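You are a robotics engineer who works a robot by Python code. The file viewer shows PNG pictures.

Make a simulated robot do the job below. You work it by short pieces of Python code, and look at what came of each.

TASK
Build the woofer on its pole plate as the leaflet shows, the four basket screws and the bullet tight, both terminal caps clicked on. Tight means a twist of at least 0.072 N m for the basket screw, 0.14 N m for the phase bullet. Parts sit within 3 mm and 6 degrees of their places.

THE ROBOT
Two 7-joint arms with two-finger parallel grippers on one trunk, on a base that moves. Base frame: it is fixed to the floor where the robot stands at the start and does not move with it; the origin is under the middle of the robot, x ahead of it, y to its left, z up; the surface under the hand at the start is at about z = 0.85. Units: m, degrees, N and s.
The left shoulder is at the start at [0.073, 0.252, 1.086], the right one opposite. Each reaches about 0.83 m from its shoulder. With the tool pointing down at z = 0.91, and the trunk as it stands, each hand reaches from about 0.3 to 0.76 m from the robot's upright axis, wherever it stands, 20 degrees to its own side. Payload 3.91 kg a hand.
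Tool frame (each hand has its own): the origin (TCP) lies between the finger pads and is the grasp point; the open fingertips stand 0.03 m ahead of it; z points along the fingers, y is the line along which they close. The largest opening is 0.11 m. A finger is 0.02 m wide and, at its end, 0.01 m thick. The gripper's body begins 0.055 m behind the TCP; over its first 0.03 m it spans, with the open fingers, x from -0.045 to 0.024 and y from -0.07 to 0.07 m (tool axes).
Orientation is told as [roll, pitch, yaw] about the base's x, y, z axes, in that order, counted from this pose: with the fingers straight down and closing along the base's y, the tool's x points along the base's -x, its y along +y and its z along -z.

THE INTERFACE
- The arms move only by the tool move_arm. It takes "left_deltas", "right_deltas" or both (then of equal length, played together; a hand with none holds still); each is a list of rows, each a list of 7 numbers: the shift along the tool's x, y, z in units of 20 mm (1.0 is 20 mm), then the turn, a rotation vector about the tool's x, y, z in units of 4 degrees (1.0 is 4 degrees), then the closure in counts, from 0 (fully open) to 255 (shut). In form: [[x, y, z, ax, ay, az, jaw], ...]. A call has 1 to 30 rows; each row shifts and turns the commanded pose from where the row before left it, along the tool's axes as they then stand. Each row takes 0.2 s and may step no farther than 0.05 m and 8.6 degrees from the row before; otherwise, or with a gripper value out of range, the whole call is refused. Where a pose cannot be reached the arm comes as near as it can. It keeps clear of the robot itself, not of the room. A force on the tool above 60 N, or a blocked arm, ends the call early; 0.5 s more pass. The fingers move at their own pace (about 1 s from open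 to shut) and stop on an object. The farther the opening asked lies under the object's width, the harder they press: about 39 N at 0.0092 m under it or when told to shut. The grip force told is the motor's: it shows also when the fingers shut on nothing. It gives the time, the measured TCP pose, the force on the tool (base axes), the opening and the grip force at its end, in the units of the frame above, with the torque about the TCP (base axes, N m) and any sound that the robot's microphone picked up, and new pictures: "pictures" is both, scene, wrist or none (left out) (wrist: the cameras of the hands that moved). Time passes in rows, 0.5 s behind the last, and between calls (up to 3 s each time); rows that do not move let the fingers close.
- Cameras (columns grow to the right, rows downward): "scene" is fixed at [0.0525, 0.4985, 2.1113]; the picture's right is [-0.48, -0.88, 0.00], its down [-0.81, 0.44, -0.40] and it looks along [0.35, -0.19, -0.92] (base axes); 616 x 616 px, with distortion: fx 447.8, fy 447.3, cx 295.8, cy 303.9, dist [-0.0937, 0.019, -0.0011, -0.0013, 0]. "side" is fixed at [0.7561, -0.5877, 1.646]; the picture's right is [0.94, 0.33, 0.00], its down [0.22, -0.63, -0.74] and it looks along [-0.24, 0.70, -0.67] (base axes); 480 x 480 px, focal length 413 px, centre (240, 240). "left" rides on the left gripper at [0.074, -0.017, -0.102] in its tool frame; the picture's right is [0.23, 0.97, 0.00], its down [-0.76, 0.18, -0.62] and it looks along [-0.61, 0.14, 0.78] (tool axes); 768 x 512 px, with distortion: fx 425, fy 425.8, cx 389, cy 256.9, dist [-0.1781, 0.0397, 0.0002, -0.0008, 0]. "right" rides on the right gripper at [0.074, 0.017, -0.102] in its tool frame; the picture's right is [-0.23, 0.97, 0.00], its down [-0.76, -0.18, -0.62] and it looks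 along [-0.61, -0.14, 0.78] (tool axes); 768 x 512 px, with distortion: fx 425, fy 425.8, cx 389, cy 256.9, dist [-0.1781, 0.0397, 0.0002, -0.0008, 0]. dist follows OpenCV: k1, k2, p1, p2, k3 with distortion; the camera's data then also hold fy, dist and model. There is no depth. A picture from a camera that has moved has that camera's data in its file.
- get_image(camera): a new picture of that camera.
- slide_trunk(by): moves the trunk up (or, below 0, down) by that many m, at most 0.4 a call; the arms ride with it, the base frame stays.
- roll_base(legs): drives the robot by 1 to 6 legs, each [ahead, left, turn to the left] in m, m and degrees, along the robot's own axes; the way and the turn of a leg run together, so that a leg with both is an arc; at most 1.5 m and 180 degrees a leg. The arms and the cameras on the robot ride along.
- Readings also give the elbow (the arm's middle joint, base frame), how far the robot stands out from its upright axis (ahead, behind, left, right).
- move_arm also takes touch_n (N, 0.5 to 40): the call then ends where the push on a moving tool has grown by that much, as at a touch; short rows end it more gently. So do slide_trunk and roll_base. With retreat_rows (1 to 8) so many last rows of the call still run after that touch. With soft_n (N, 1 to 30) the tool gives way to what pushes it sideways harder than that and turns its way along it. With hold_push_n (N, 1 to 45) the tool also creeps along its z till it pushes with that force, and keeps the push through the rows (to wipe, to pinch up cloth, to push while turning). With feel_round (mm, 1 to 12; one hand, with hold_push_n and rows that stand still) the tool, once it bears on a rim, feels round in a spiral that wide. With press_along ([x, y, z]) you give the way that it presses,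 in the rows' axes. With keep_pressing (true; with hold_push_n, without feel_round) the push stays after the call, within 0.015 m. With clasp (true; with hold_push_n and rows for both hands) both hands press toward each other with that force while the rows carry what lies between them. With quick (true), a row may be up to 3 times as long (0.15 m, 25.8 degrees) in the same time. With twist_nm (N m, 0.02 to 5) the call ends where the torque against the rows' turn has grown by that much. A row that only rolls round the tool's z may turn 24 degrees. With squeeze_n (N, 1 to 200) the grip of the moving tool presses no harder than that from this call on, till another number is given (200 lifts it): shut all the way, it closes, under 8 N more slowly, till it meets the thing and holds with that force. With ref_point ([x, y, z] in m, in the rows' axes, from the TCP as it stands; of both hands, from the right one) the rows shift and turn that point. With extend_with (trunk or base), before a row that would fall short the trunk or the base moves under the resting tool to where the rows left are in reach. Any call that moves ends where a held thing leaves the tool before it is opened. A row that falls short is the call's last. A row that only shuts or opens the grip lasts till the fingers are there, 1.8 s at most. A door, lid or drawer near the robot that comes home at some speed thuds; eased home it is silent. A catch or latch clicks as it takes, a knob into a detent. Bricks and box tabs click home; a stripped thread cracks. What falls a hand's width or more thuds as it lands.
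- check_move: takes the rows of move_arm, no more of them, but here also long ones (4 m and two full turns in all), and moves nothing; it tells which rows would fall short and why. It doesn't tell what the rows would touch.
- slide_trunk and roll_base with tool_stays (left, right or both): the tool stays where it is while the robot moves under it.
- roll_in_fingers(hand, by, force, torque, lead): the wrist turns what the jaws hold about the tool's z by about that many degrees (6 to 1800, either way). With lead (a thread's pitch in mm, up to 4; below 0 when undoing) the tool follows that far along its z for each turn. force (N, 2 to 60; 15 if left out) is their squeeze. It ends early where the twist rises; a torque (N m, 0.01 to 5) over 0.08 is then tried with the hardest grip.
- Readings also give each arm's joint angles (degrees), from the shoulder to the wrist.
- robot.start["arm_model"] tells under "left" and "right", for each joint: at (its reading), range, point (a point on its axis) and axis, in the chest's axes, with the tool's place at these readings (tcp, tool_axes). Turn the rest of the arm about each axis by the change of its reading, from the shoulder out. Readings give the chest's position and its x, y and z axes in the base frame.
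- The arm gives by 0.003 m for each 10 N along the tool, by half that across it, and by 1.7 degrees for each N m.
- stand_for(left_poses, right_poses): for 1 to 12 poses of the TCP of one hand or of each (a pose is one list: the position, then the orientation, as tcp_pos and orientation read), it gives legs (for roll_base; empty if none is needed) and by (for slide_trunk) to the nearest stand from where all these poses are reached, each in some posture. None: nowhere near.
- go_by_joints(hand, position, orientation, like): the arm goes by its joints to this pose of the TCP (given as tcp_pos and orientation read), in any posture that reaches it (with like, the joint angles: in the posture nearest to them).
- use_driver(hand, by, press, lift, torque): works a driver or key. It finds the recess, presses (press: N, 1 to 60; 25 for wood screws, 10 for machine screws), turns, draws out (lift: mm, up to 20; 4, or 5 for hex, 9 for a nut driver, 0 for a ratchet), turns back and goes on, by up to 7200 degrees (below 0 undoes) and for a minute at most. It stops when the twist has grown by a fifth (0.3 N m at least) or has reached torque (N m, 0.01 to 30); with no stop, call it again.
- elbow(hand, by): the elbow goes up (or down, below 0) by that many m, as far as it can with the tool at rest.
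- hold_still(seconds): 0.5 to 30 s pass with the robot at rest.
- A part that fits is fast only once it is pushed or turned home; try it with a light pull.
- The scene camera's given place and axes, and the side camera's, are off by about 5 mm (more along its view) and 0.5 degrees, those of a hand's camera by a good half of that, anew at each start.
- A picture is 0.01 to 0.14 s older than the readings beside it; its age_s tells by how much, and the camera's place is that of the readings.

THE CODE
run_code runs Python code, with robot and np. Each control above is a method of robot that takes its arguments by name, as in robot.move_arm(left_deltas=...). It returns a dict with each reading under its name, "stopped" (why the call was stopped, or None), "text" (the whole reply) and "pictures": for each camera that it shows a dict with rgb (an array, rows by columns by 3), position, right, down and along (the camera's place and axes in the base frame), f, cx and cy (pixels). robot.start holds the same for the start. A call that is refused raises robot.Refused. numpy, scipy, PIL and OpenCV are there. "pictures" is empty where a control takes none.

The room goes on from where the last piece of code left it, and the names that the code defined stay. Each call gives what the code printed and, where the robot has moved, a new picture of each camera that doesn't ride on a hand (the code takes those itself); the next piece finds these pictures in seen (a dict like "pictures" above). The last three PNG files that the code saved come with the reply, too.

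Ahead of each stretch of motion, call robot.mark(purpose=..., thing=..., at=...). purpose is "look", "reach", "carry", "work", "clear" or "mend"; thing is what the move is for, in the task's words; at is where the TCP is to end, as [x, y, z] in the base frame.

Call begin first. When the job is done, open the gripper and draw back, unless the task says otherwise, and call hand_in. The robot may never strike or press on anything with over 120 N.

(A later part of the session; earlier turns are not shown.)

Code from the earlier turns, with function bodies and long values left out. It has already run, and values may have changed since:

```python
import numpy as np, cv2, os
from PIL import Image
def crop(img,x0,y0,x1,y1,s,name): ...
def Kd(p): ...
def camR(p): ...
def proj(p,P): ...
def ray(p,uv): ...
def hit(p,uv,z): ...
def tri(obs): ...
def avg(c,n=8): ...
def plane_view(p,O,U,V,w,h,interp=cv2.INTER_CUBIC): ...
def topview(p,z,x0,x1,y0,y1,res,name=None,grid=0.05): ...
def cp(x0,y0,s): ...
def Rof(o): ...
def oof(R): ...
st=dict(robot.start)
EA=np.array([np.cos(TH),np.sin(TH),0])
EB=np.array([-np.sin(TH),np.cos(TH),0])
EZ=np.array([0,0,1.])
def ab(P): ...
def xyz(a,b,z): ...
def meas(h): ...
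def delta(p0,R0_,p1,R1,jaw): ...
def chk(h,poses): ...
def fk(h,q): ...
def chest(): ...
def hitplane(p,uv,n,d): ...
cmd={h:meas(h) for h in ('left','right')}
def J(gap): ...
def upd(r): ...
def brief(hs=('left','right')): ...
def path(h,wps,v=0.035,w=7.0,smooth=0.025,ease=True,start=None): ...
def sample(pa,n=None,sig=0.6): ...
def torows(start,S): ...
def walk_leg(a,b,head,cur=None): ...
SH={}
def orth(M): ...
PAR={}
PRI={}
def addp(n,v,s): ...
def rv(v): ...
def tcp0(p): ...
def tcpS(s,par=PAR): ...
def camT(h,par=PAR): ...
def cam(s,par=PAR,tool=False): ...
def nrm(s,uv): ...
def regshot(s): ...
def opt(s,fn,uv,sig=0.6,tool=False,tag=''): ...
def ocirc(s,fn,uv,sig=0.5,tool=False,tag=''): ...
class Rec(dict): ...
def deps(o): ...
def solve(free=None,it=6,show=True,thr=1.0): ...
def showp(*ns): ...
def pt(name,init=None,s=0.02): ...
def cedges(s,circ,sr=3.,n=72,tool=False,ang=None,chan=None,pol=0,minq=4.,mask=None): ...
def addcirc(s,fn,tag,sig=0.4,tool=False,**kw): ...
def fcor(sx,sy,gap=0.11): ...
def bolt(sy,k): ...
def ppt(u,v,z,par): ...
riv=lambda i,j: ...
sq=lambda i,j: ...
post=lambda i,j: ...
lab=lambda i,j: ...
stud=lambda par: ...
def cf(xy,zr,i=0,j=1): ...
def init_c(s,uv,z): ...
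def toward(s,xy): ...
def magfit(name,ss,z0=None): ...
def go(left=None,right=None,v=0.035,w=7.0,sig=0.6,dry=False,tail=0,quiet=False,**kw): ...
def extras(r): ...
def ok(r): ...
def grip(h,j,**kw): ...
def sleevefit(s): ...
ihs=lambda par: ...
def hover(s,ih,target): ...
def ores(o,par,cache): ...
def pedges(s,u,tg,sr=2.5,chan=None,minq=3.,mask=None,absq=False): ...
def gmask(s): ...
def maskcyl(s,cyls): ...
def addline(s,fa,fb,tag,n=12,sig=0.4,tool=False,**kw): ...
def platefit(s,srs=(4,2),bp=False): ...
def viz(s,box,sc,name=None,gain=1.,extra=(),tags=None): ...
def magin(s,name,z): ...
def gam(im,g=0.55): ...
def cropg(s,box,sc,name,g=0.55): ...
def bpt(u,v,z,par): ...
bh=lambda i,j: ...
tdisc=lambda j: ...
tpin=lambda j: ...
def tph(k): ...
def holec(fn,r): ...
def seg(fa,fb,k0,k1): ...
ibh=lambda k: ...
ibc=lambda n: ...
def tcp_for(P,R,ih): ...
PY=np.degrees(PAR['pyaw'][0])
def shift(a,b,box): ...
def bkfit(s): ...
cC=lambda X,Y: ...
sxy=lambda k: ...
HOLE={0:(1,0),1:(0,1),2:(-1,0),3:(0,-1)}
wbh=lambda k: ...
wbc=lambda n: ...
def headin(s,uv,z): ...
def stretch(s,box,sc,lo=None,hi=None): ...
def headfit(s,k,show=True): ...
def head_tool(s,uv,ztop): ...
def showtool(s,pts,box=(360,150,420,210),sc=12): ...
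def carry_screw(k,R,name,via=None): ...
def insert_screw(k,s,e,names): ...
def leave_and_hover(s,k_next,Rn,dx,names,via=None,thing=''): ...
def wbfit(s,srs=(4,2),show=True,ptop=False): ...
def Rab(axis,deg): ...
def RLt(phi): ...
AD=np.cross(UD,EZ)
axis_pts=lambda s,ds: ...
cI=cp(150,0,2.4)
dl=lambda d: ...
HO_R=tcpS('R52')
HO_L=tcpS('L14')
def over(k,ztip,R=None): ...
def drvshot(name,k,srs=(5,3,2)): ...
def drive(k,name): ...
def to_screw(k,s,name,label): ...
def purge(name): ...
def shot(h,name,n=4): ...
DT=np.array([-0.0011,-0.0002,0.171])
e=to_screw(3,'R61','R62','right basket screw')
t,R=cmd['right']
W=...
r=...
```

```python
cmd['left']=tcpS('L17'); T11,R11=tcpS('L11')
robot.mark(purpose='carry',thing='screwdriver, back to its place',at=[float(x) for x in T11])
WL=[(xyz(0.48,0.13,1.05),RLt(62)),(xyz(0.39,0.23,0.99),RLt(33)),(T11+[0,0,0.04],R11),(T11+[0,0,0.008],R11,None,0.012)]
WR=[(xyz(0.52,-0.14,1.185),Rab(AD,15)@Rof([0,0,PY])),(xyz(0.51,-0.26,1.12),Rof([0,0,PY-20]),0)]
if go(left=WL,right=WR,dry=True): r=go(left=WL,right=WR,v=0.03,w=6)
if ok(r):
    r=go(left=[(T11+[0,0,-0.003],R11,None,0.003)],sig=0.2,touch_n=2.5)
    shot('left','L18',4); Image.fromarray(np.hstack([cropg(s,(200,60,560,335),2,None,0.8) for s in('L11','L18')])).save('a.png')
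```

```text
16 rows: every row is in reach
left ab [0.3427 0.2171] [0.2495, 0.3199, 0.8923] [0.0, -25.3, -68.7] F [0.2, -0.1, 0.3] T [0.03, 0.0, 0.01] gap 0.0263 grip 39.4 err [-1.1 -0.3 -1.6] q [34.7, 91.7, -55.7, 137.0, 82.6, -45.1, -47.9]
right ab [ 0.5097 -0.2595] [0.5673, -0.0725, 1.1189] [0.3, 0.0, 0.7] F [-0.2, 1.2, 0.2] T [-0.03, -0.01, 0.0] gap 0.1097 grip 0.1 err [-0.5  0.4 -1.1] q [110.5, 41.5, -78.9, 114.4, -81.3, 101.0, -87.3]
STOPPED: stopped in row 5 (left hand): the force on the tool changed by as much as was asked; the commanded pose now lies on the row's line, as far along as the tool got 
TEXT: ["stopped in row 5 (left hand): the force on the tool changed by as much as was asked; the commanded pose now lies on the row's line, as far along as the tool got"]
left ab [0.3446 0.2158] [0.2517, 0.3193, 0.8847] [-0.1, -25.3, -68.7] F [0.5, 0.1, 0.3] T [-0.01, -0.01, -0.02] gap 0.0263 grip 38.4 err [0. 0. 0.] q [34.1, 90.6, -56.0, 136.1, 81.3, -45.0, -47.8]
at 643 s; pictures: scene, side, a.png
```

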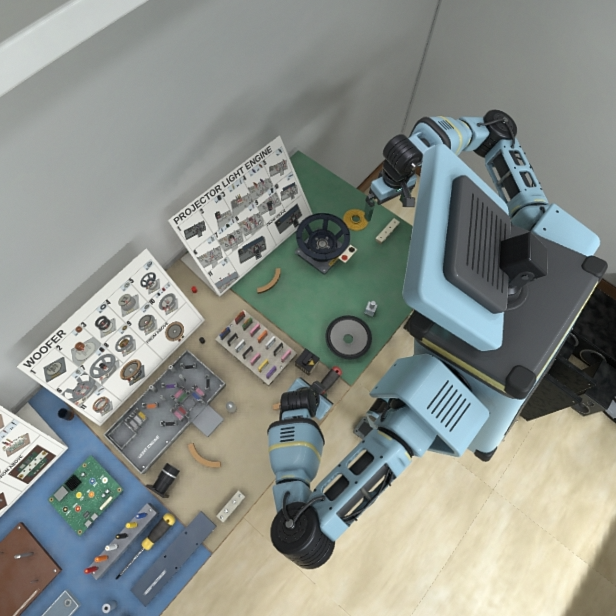

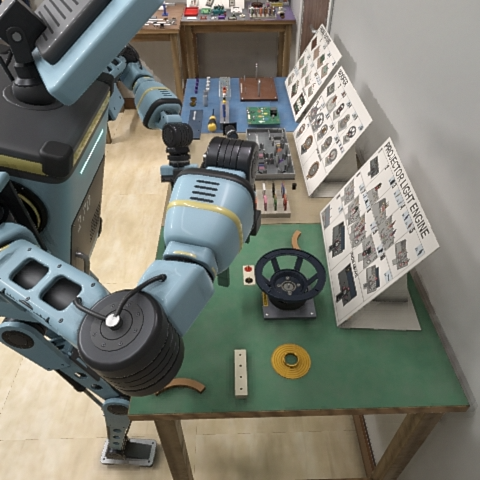

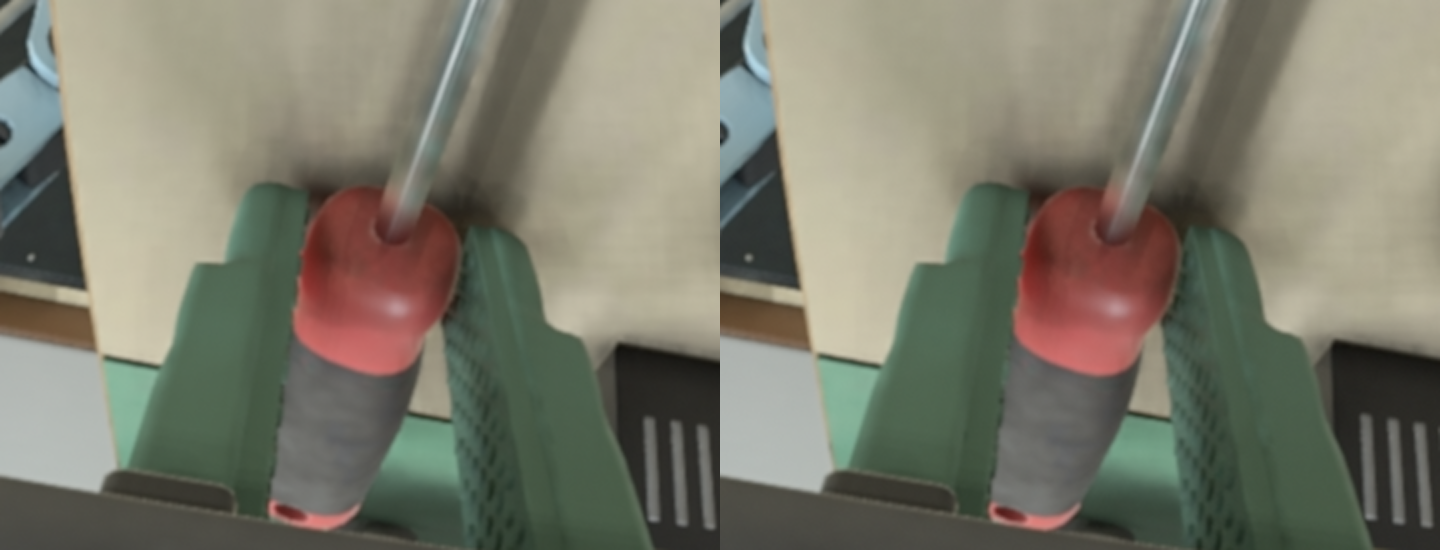

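```python
cmd['left']=tcpS('L18'); t,R=cmd['left']
robot.mark(purpose='clear',thing='screwdriver',at=[float(x) for x in t-R[:,2]*0.06])
r=grip('left',J(0.042))
def RF(th,yaw=0): return Rab(EB,-th)@Rof([0,0,19.7+yaw])
robot.mark(purpose='reach',thing='voice coil',at=[0.525,0.965,0.91])
W=[(t-R[:,2]*0.06,R,None,0.02),(xyz(0.43,0.23,1.02),Rab(AD,-12)@RF(10,-55)),(xyz(0.58,0.20,1.10),RF(30),J(0.052))]
if go(left=W,dry=True): r=go(left=W)
if ok(r):
    r=robot.roll_base(legs=[walk_leg(0.10,0.30,19.7)]); upd(r); extras(r); print(r['stopped'],st['robot x, y, heading'],ab(st['robot x, y, heading'][:2]+[0]))
    for h in cmd: cmd[h]=meas(h)
    brief(); shot('left','L19',10); shot('right','R65',6); regshot('L19'); regshot('R65')
    Image.fromarray(cv2.resize(SH['L19']['rgb'][:400],None,fx=2,fy=2,interpolation=cv2.INTER_CUBIC)[::-1,::-1]).save('a.png'); Image.fromarray(SH['R65']['rgb']).save('b.png')
```

```text
left ab [0.3447 0.2157] [0.2518, 0.3193, 0.8847] [0.0, -25.3, -68.7] F [-0.8, 0.0, -0.7] T [0.0, 0.0, 0.03] gap 0.0425 grip 0.1 err [ 0.6 -0.5 -0.8] q [34.2, 90.6, -56.0, 136.1, 81.3, -45.0, -47.7]
19 rows: every row is in reach
left ab [0.5787 0.1989] [0.4778, 0.3823, 1.0999] [0.1, -30.3, 19.5] F [0.0, 0.1, 0.1] T [0.02, -0.01, -0.02] gap 0.0512 grip 0.0 err [-0.8 -1.5 -0.1] q [70.7, 52.8, -37.2, 124.1, 57.6, -102.4, 50.3]
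None [-0.0053, 0.3152, 19.1] [0.1013 0.2985]
left ab [0.5825 0.5839] [0.3516, 0.7461, 1.1015] [-0.1, -30.2, 19.4] F [0.3, 0.1, 0.1] T [-0.02, -0.03, -0.01] gap 0.0512 grip 0.1 err [0. 0. 0.] q [70.7, 52.8, -37.2, 124.1, 57.7, -102.3, 50.1]
right ab [0.5137 0.127 ] [0.4408, 0.2927, 1.12] [0.2, 0.1, 0.7] F [0.8, 0.7, 0.4] T [-0.01, 0.01, -0.02] gap 0.1097 grip 0.0 err [0. 0. 0.] q [110.6, 41.5, -78.9, 114.4, -81.3, 101.0, -87.3]
at 652 s; pictures: scene, side, a.png, b.png
```

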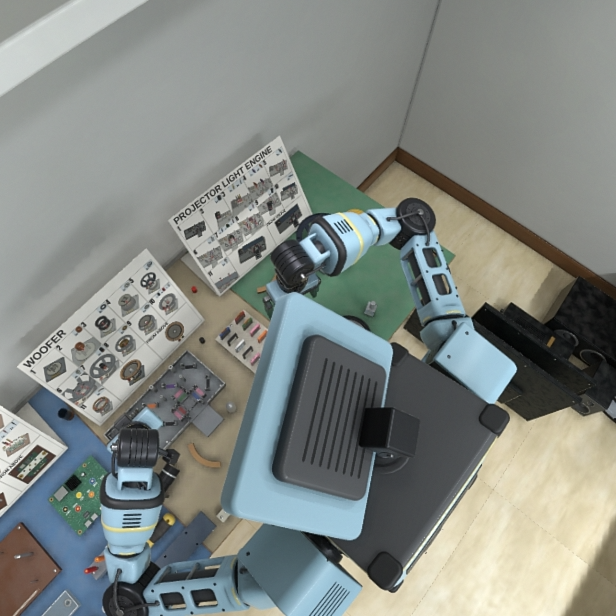

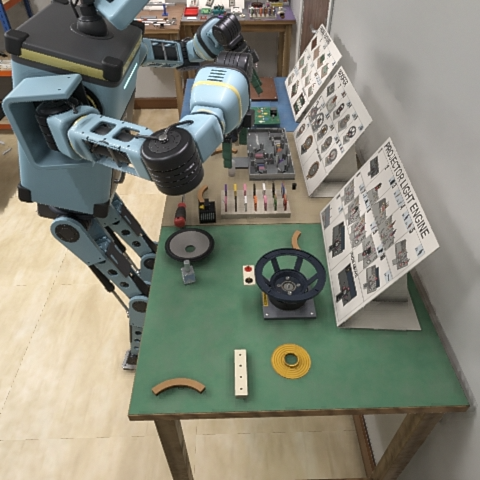

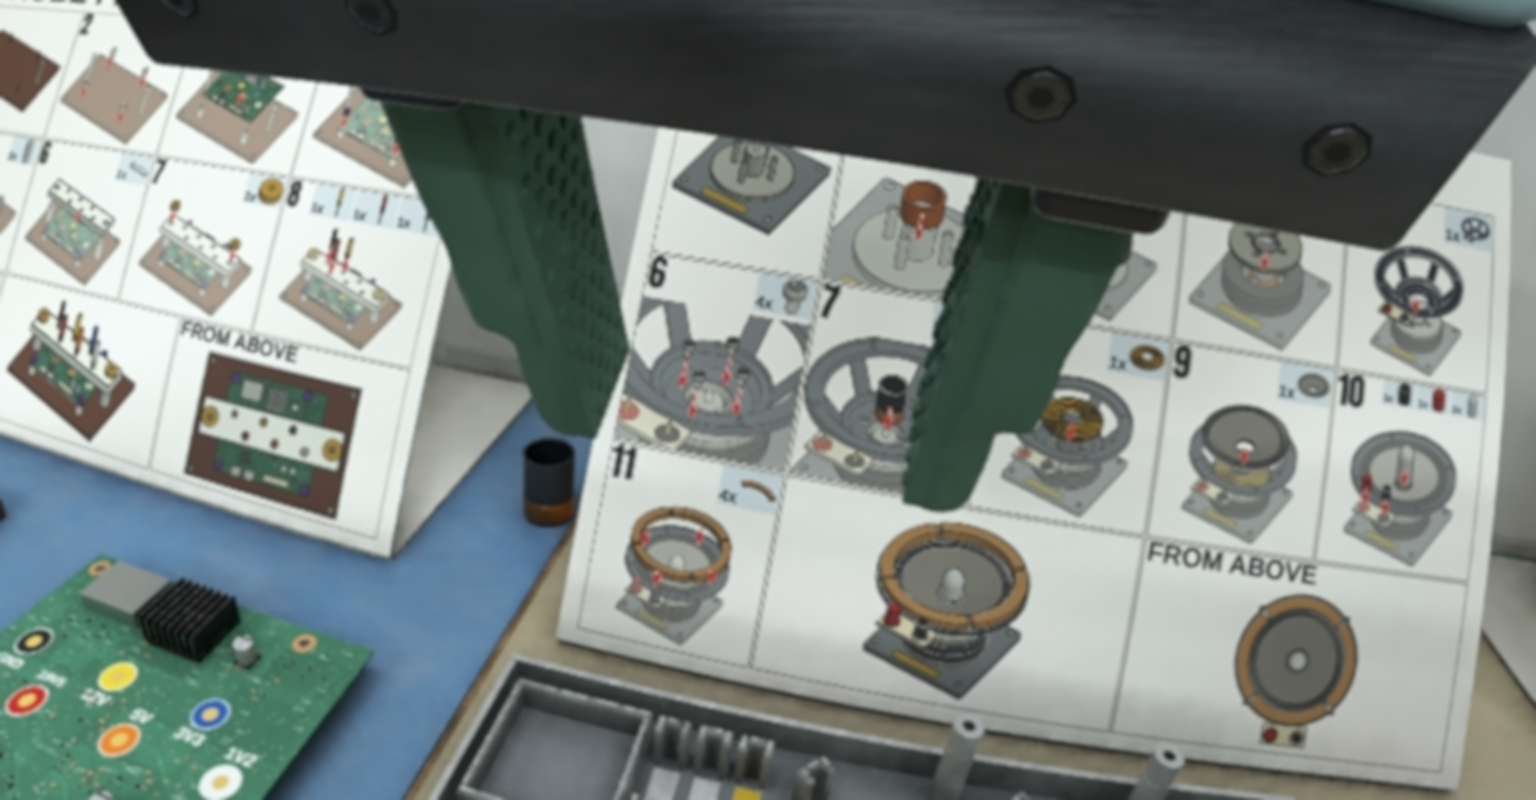

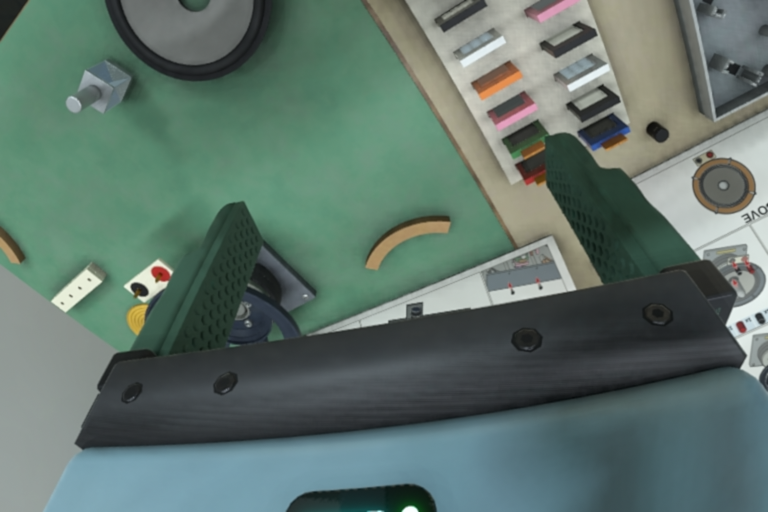

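```python
cK=lambda X,Y:np.array([(1535-X+.5)/2-.5,(799-Y+.5)/2-.5]); cW=cp(10,240,5); cS4=cp(30,330,4)
f=pt('wBL',[0.465,0.90,0.853]); opt('L19',f,cK(557,638),.6); opt('S0',f,cW(450,928),.6)
f=pt('wBR',[0.615,0.505,0.853]); opt('L19',f,cK(1457,788),.8); opt('S0',f,cW(974,402),.6); opt('L8',f,[655,233],.8); opt('L9',f,[570,239],.8)
f=pt('wTR',[0.76,0.55,1.114]); opt('L19',f,cK(1511,158),1); opt('S0',f,cW(683,41),.6)
f=pt('tBR',[0.45,1.0,0.853]); opt('L19',f,cK(390,558),.6); opt('S0',f,cS4(153,470),.6)
opt('R65',pt('lfBL'),[553,236],.8)
addp('coil',[0.525,0.965],0.02); addp('coil_d',[0.895,0.0135],[0.01,0.002])
ct=lambda par:np.array([*par['coil'],par['coil_d'][0]])
opt('L19',ct,cK(549,452),.6,tag='coil'); opt('S0',ct,cW(263,866),.7,tag='coil')
ocirc('L19',lambda par:(*par['coil'],par['tz'][0],par['coil_d'][1]+0.0005),np.array([cK(549,526),cK(531,521),cK(567,521)]),.7,tag='coilb')
ocirc('L19',cf('coil','coil_d'),np.array([cK(524,452),cK(574,452),cK(549,439)]),.7,tag='coilt')
# caps and bullet
addp('cap_d',[0.868,0.0065],[0.005,0.002])
addp('capk',[0.555,0.54],0.02); addp('capr',[0.72,0.495],0.02)
for s in('L2','L8','L9','R65','L1'): regshot(s)
solve(free=['wBL','wBR','wTR','tBR','lfBL','coil','coil_d','cam_scene','shot_L19','shot_L8','shot_L9','shot_R65'],it=4,thr=1.5)
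for k in('wBL','wBR','wTR','tBR','lfBL','lfBR','lfTR'): print(k,ab(PAR[k]),round(PAR[k][2],3))
showp('coil','coil_d'); print(ab([*PAR['coil'],0]))
q=cam('L19'); O=PAR['wBL']+(PAR['wTR']-PAR['wBR']); U=(PAR['wBR']-PAR['wBL'])/1500; V=-(PAR['wTR']-PAR['wBR'])/1060
im=plane_view(q,O,U,V,1500,1060); Image.fromarray(im[380:]).save('a.png')
Image.fromarray(np.hstack([cropg('L8',(690,130,740,180),8,None),cropg('L8',(605,312,655,362),8,None),cropg('R65',(632,107,682,157),8,None)])).save('b.png')
```

```text
wBL [0.742  0.6821] 0.851
wBR [0.7451 0.262 ] 0.857
wTR [0.8953 0.2637] 1.117
tBR [0.7621 0.7824] 0.851
lfBL [0.7692 0.1782] 0.855
lfBR [ 0.7451 -0.2418] 0.854
lfTR [ 0.8941 -0.2494] 1.114
coil [538.9 962.1] +- [1.  0.9]
coil_d [888.4  13.3] +- [0.8 0.5]
[0.8317 0.7242]
at 652 s; pictures: a.png, b.png
```

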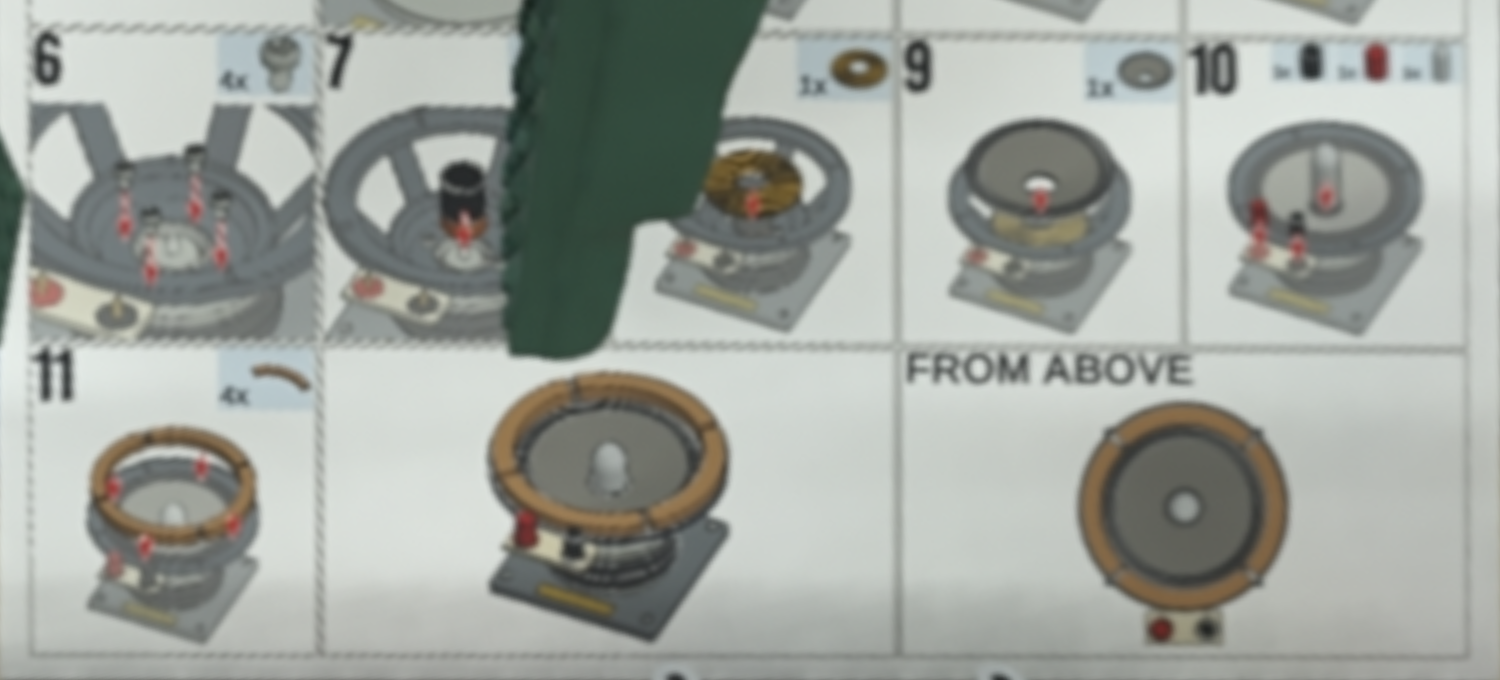

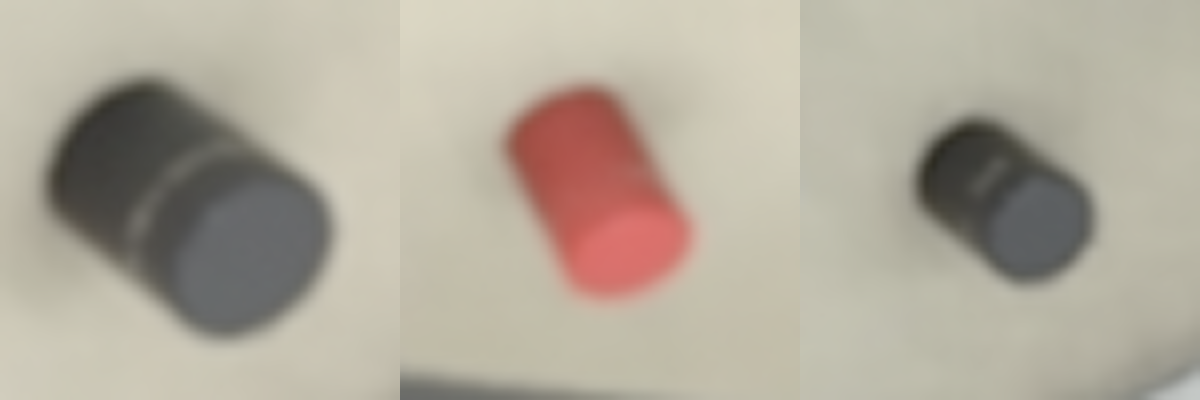

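```python
q=cam('L13',tool=True); print('rail',np.round(hitplane(q,[[72,275],[695,369],[2,385],[738,460],[2,400]],[1,0,0],0.0236)*1000,1))
tL,RLm=tcpS('L13'); q=cam('R50')
def inL(uv,x): return np.round((hitplane(q,uv,RLm[:,0],RLm[:,0]@tL+x)-tL)@RLm*1000,1)
print('rail -x side',inL([cI(893,329),cI(945,308),cI(1010,283)],-0.0236))
print('box top',inL([cI(950,204),cI(1043,182),cI(1043,55),cI(945,75)],-0.045))
print('flange',inL([cI(1040,186),cI(1100,140),cI(1190,135)],0.0))
cM=cp(120,170,3.5)
o=[(cam('L8'),cp(690,130,8)(253,255)),(cam('R65'),cp(632,107,8)(1038-800,228)),(cam('L9'),[605.5,189.5])]
X,er=tri(o); print('black cap top',X,ab(X),er); PAR['capk'][:]=X[:2]; PAR['cap_d'][0]=X[2]
X2=hit(cam('L8'),cp(605,312,8)(630-400,248),X[2])[0]; print('red cap top',X2,ab(X2),ab(hit(cam('S0'),cW(921,244),X[2])[0])); PAR['capr'][:]=X2[:2]
for k in('capk','capr'): PRI[k]=(PAR[k].copy(),np.array([.01,.01]))
Image.fromarray(np.hstack([cropg('S4',(245,270,335,370),7,None,0.8),cropg('R50',(440,0,768,200),3.5,None,0.7)[:,:800]])).save('a.png')
D3=avg('side',6); D3['cam']='side'; SH['D3']=D3; cropg('D3',(185,10,300,130),7,'b.png',0.7);
```

```text
rail [[ 23.6 -53.9 -56.1]
 [ 23.6  54.4 -55.9]
 [ 23.6 -52.3 -75.4]
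 [ 23.6  52.  -74.7]
 [ 23.6 -51.1 -77.1]]
rail -x side [[-23.6  52.2 -54.2]
 [-23.6  52.7 -73.7]
 [-23.6  53.7 -99.7]]
box top [[-45.   12.7 -58.2]
 [-45.   16.2 -91.1]
 [-45.  -16.3 -91.9]
 [-45.  -18.7 -59.1]]
flange [[  -0.    38.9 -137.6]
 [   0.    31.  -166.3]
 [  -0.    40.8 -215. ]]
black cap top [0.5548254  0.53047784 0.86996985] [0.7012 0.3124] [array([-1.1, -1.1]), array([ 0.2, -0.6]), array([0.5, 1.4])]
red cap top [0.71746449 0.48487972 0.86996985] [0.8389 0.2146] [0.8394 0.2142]
at 652 s; pictures: a.png, b.png
```

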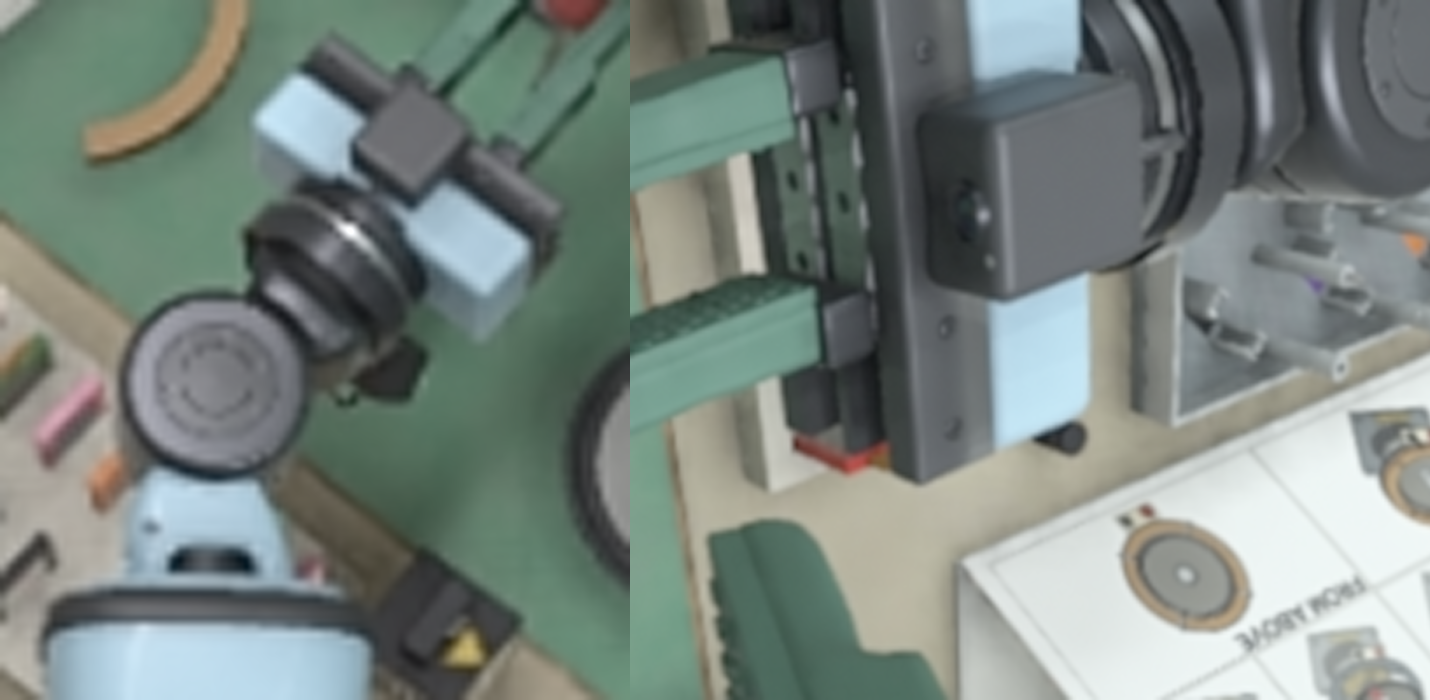

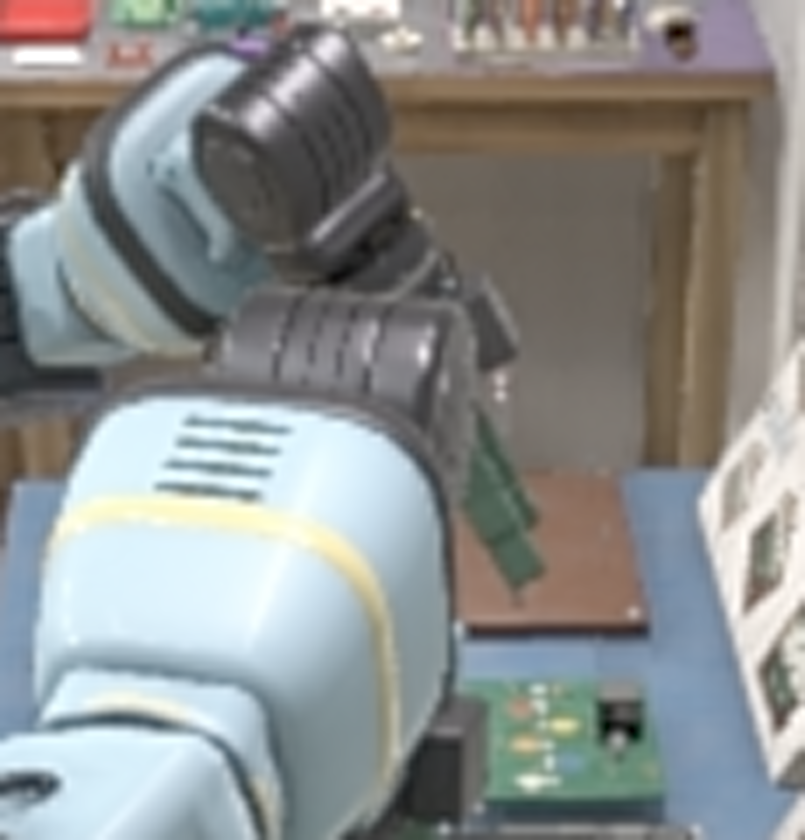

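```python
def boxpts(x,y,z,d=0.006):
    g=[np.linspace(a,b,max(2,int(abs(b-a)/d)+1)) for a,b in(x,y,z)]; P=np.array(np.meshgrid(*g,indexing='ij')).reshape(3,-1).T
    m=np.zeros(len(P),bool)
    for k,(a,b) in enumerate((x,y,z)): m|=np.isclose(P[:,k],a)|np.isclose(P[:,k],b)
    return P[m]
def sph(c,r,n=120):
    i=np.arange(n)+.5; ph=np.arccos(1-2*i/n); th=np.pi*(1+5**.5)*i; return np.array(c)+r*np.c_[np.cos(th)*np.sin(ph),np.sin(th)*np.sin(ph),np.cos(ph)]
def gripper(h,gap):
    sy=-1 if h=='left' else 1; th=np.linspace(0,6.283,30); g=gap/2
    parts={'fing':np.vstack([boxpts((-.01,.01),(s*g,s*(g+.010)),(0.004,.03)) for s in(-1,1)]+[boxpts((-.01,.01),(s*g,s*(g+.018)),(-.055,.004)) for s in(-1,1)]),
     'rail':boxpts((-.024,.024),(-.054,.054),(-.10,-.055)),'box':boxpts((-.045,-.024),(-.018,.018),(-.092,-.056)),
     'flange':np.vstack([np.c_[.041*np.cos(th),.041*np.sin(th),np.full(30,z)] for z in np.linspace(-.15,-.10,6)]),'motor':sph([0,0,-.19],.062),'cam':sph([.084,sy*.019,-.115],.027)}
    return parts
def leaf(BL,BR):
    BL=np.array([*BL[:2],0.85]); BR=np.array([*BR[:2],0.85]); u=(BR-BL)/np.linalg.norm(BR-BL); back=np.cross(EZ,u); up=back*0.495+EZ*0.869; n=-back*0.869+EZ*0.495
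    return dict(O=BL,u=u,L=np.linalg.norm(BR-BL),n=n,up=up)
LEAVES=[leaf(PAR['lfBL'],PAR['lfBR']),leaf(PAR['wBL'],PAR['wBR']),leaf(PAR['tBR']+0.42*EB,PAR['tBR'])]
BOXES={'chassis':(0.53,0.715,0.365,0.685,0.89),'rack':(0.455,0.675,0.175,0.285,0.912)}
def dist_obs(P,boxes=True):
    D=[]
    for l in LEAVES:
        Q=P-l['O']; s=Q@l['u']; d=np.c_[np.maximum(-s,s-l['L']),Q@l['n'],Q@l['up']-0.305]
        D.append(np.where((d>0).any(1),np.linalg.norm(np.maximum(d,0),axis=1),d.max(1)))
    if boxes:
        A=P@EA; B=P@EB
        for a0,a1,b0,b1,z in BOXES.values():
            d=np.c_[np.maximum(a0-A,A-a1),np.maximum(b0-B,B-b1),P[:,2]-z]; D.append(np.where((d>0).any(1),np.linalg.norm(np.maximum(d,0),axis=1),d.max(1)))
    return np.min(D,0)
def clear(h,t,R,gap,detail=False):
    out={k:float(min(dist_obs(P@R.T+t).min(),((P@R.T+t)[:,2]-0.85).min()+(0.02 if k=='fing' else 0))) for k,P in GP(h,gap).items()}
    return {k:round(v*1000) for k,v in out.items()} if detail else min(out.values())
_G={}
def GP(h,gap):
    if (h,gap) not in _G: _G[h,gap]=gripper(h,gap)
    return _G[h,gap]
def RY(yaw,th): return Rof([0,0,19.7+yaw])@rv([0,np.radians(-th),0])
print(np.round(RY(0,30)[:,2]@np.array([EA,EB,EZ]).T,2))
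for name,G,gap,zg in(('coil',np.array([*PAR['coil'],0.878]),0.038,0.022),('red',np.array([*PAR['capr'],0.863]),0.024,0.024)):
    res=[]
    for yaw in range(-180,180,10):
        for th in range(-50,55,5):
            R=RY(yaw,th); res.append((clear('left',G-R[:,2]*zg,R,gap),yaw,th))
    res.sort(reverse=True); print(name)
    for c,yaw,th in res[:10]: R=RY(yaw,th); print('  ',round(c*1000,1),yaw,th,clear('left',G-R[:,2]*zg,R,gap,True))
```

```text
[ 0.5  -0.   -0.87]
coil
   6.4 170 -50 {'fing': 6, 'rail': 14, 'box': 41, 'flange': 53, 'motor': 79, 'cam': 49}
   6.4 -10 50 {'fing': 6, 'rail': 14, 'box': 30, 'flange': 54, 'motor': 80, 'cam': 22}
   6.1 -20 50 {'fing': 6, 'rail': 6, 'box': 32, 'flange': 55, 'motor': 92, 'cam': 25}
   6.1 160 -50 {'fing': 6, 'rail': 6, 'box': 30, 'flange': 55, 'motor': 93, 'cam': 42}
   6.1 170 -45 {'fing': 6, 'rail': 11, 'box': 41, 'flange': 55, 'motor': 91, 'cam': 42}
   6.1 -10 45 {'fing': 6, 'rail': 11, 'box': 28, 'flange': 55, 'motor': 92, 'cam': 28}
   5.8 170 -40 {'fing': 6, 'rail': 7, 'box': 41, 'flange': 50, 'motor': 86, 'cam': 34}
   5.8 -10 40 {'fing': 6, 'rail': 7, 'box': 27, 'flange': 49, 'motor': 87, 'cam': 34}
   4.5 -180 -50 {'fing': 4, 'rail': 7, 'box': 29, 'flange': 43, 'motor': 70, 'cam': 56}
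   3.9 0 45 {'fing': 4, 'rail': 4, 'box': 24, 'flange': 48, 'motor': 81, 'cam': 6}
red
   0.5 -170 -45 {'fing': 0, 'rail': 3, 'box': 27, 'flange': 42, 'motor': 42, 'cam': 26}
   0.3 -170 -50 {'fing': 0, 'rail': 6, 'box': 26, 'flange': 28, 'motor': 27, 'cam': 35}
   0.2 -170 -40 {'fing': 1, 'rail': 0, 'box': 27, 'flange': 45, 'motor': 57, 'cam': 18}
   -1.8 -180 -50 {'fing': 8, 'rail': -2, 'box': 30, 'flange': 27, 'motor': 27, 'cam': 28}
   -2.4 10 40 {'fing': 1, 'rail': 0, 'box': 18, 'flange': 45, 'motor': 57, 'cam': -2}
   -2.5 10 35 {'fing': 2, 'rail': -3, 'box': 18, 'flange': 39, 'motor': 72, 'cam': 2}
   -2.5 -170 -35 {'fing': 2, 'rail': -3, 'box': 26, 'flange': 39, 'motor': 72, 'cam': 9}
   -4.9 -50 0 {'fing': 13, 'rail': -5, 'box': -5, 'flange': 2, 'motor': 2, 'cam': 26}
   -5.0 70 0 {'fing': 22, 'rail': 2, 'box': 0, 'flange': 2, 'motor': -2, 'cam': -5}
   -5.3 60 0 {'fing': 18, 'rail': -5, 'box': 0, 'flange': 3, 'motor': 2, 'cam': 8}
at 652 s; pictures: none, as the robot has not moved
```

```python
RC=RY(-8,43); GC=np.array([*PAR['coil'],0.8795]); TC=GC-RC[:,2]*0.024
for d in(0,0.02,0.04,0.06,0.1): print(d,clear('left',TC-RC[:,2]*d,RC,0.038,True))
W=[(TC-RC[:,2]*0.13+[0,0,0.02],RC,J(0.04)),(TC-RC[:,2]*0.06,RC,None,0.02),(TC,RC)]
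cmd['left']=tcpS('L19'); go(left=W,dry=True)
c,Cc=chest(); print(np.linalg.norm(TC-RC[:,2]*0.19-(c+Cc@[0.02,0.252,0])))
```

```text
0 {'fing': 6, 'rail': 10, 'box': 27, 'flange': 54, 'motor': 91, 'cam': 27}
0.02 {'fing': 8, 'rail': 29, 'box': 35, 'flange': 72, 'motor': 110, 'cam': 39}
0.04 {'fing': 10, 'rail': 49, 'box': 50, 'flange': 91, 'motor': 125, 'cam': 51}
0.06 {'fing': 17, 'rail': 68, 'box': 67, 'flange': 108, 'motor': 139, 'cam': 65}
0.1 {'fing': 34, 'rail': 104, 'box': 103, 'flange': 136, 'motor': 168, 'cam': 92}
16 rows: every row is in reach
0.6112273606093173
at 652 s; pictures: scene, side
```

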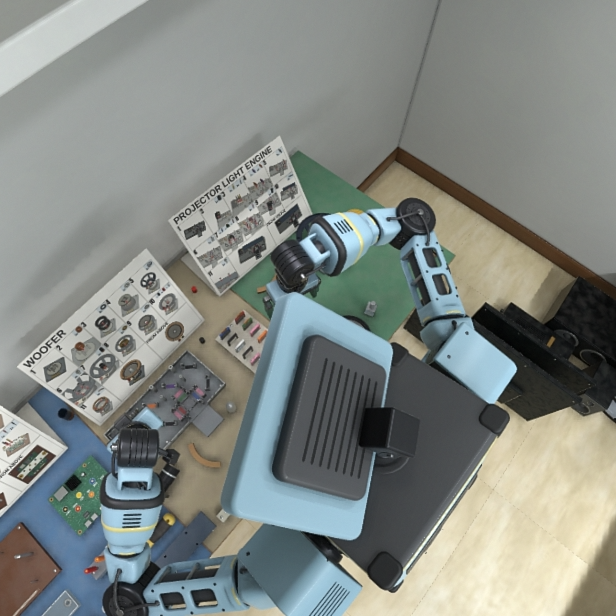

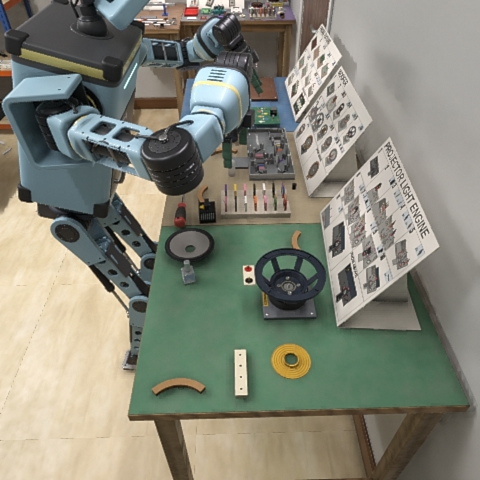

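```python
robot.mark(purpose='reach',thing='voice coil',at=[float(x) for x in TC])
r=go(left=[(TC-RC[:,2]*0.13+[0,0,0.02],RC,J(0.04)),(TC-RC[:,2]*0.05,RC,None,0.02)])
shot('left','L20',8); regshot('L20')
viz('L20',(150,0,650,330),2.5,'a.png',1.3,extra=[cf('coil','coil_d')(PAR),(*PAR['coil'],0.8493,0.0138),PAR['wBL'],PAR['tBR']]+[PAR['wBL']+LEAVES[1]['up']*d for d in(.03,.06,.09)]);
```

```text
left ab [0.7827 0.7302] [0.4907, 0.9513, 0.9324] [-0.1, -43.0, 11.9] F [0.0, 0.6, -0.2] T [0.02, 0.01, -0.03] gap 0.0404 grip 0.1 err [ 1.2 -0.6 -1.2] q [64.2, 42.8, -37.0, 64.9, 55.1, -51.5, -1.1]
at 655 s; pictures: scene, side, a.png
```

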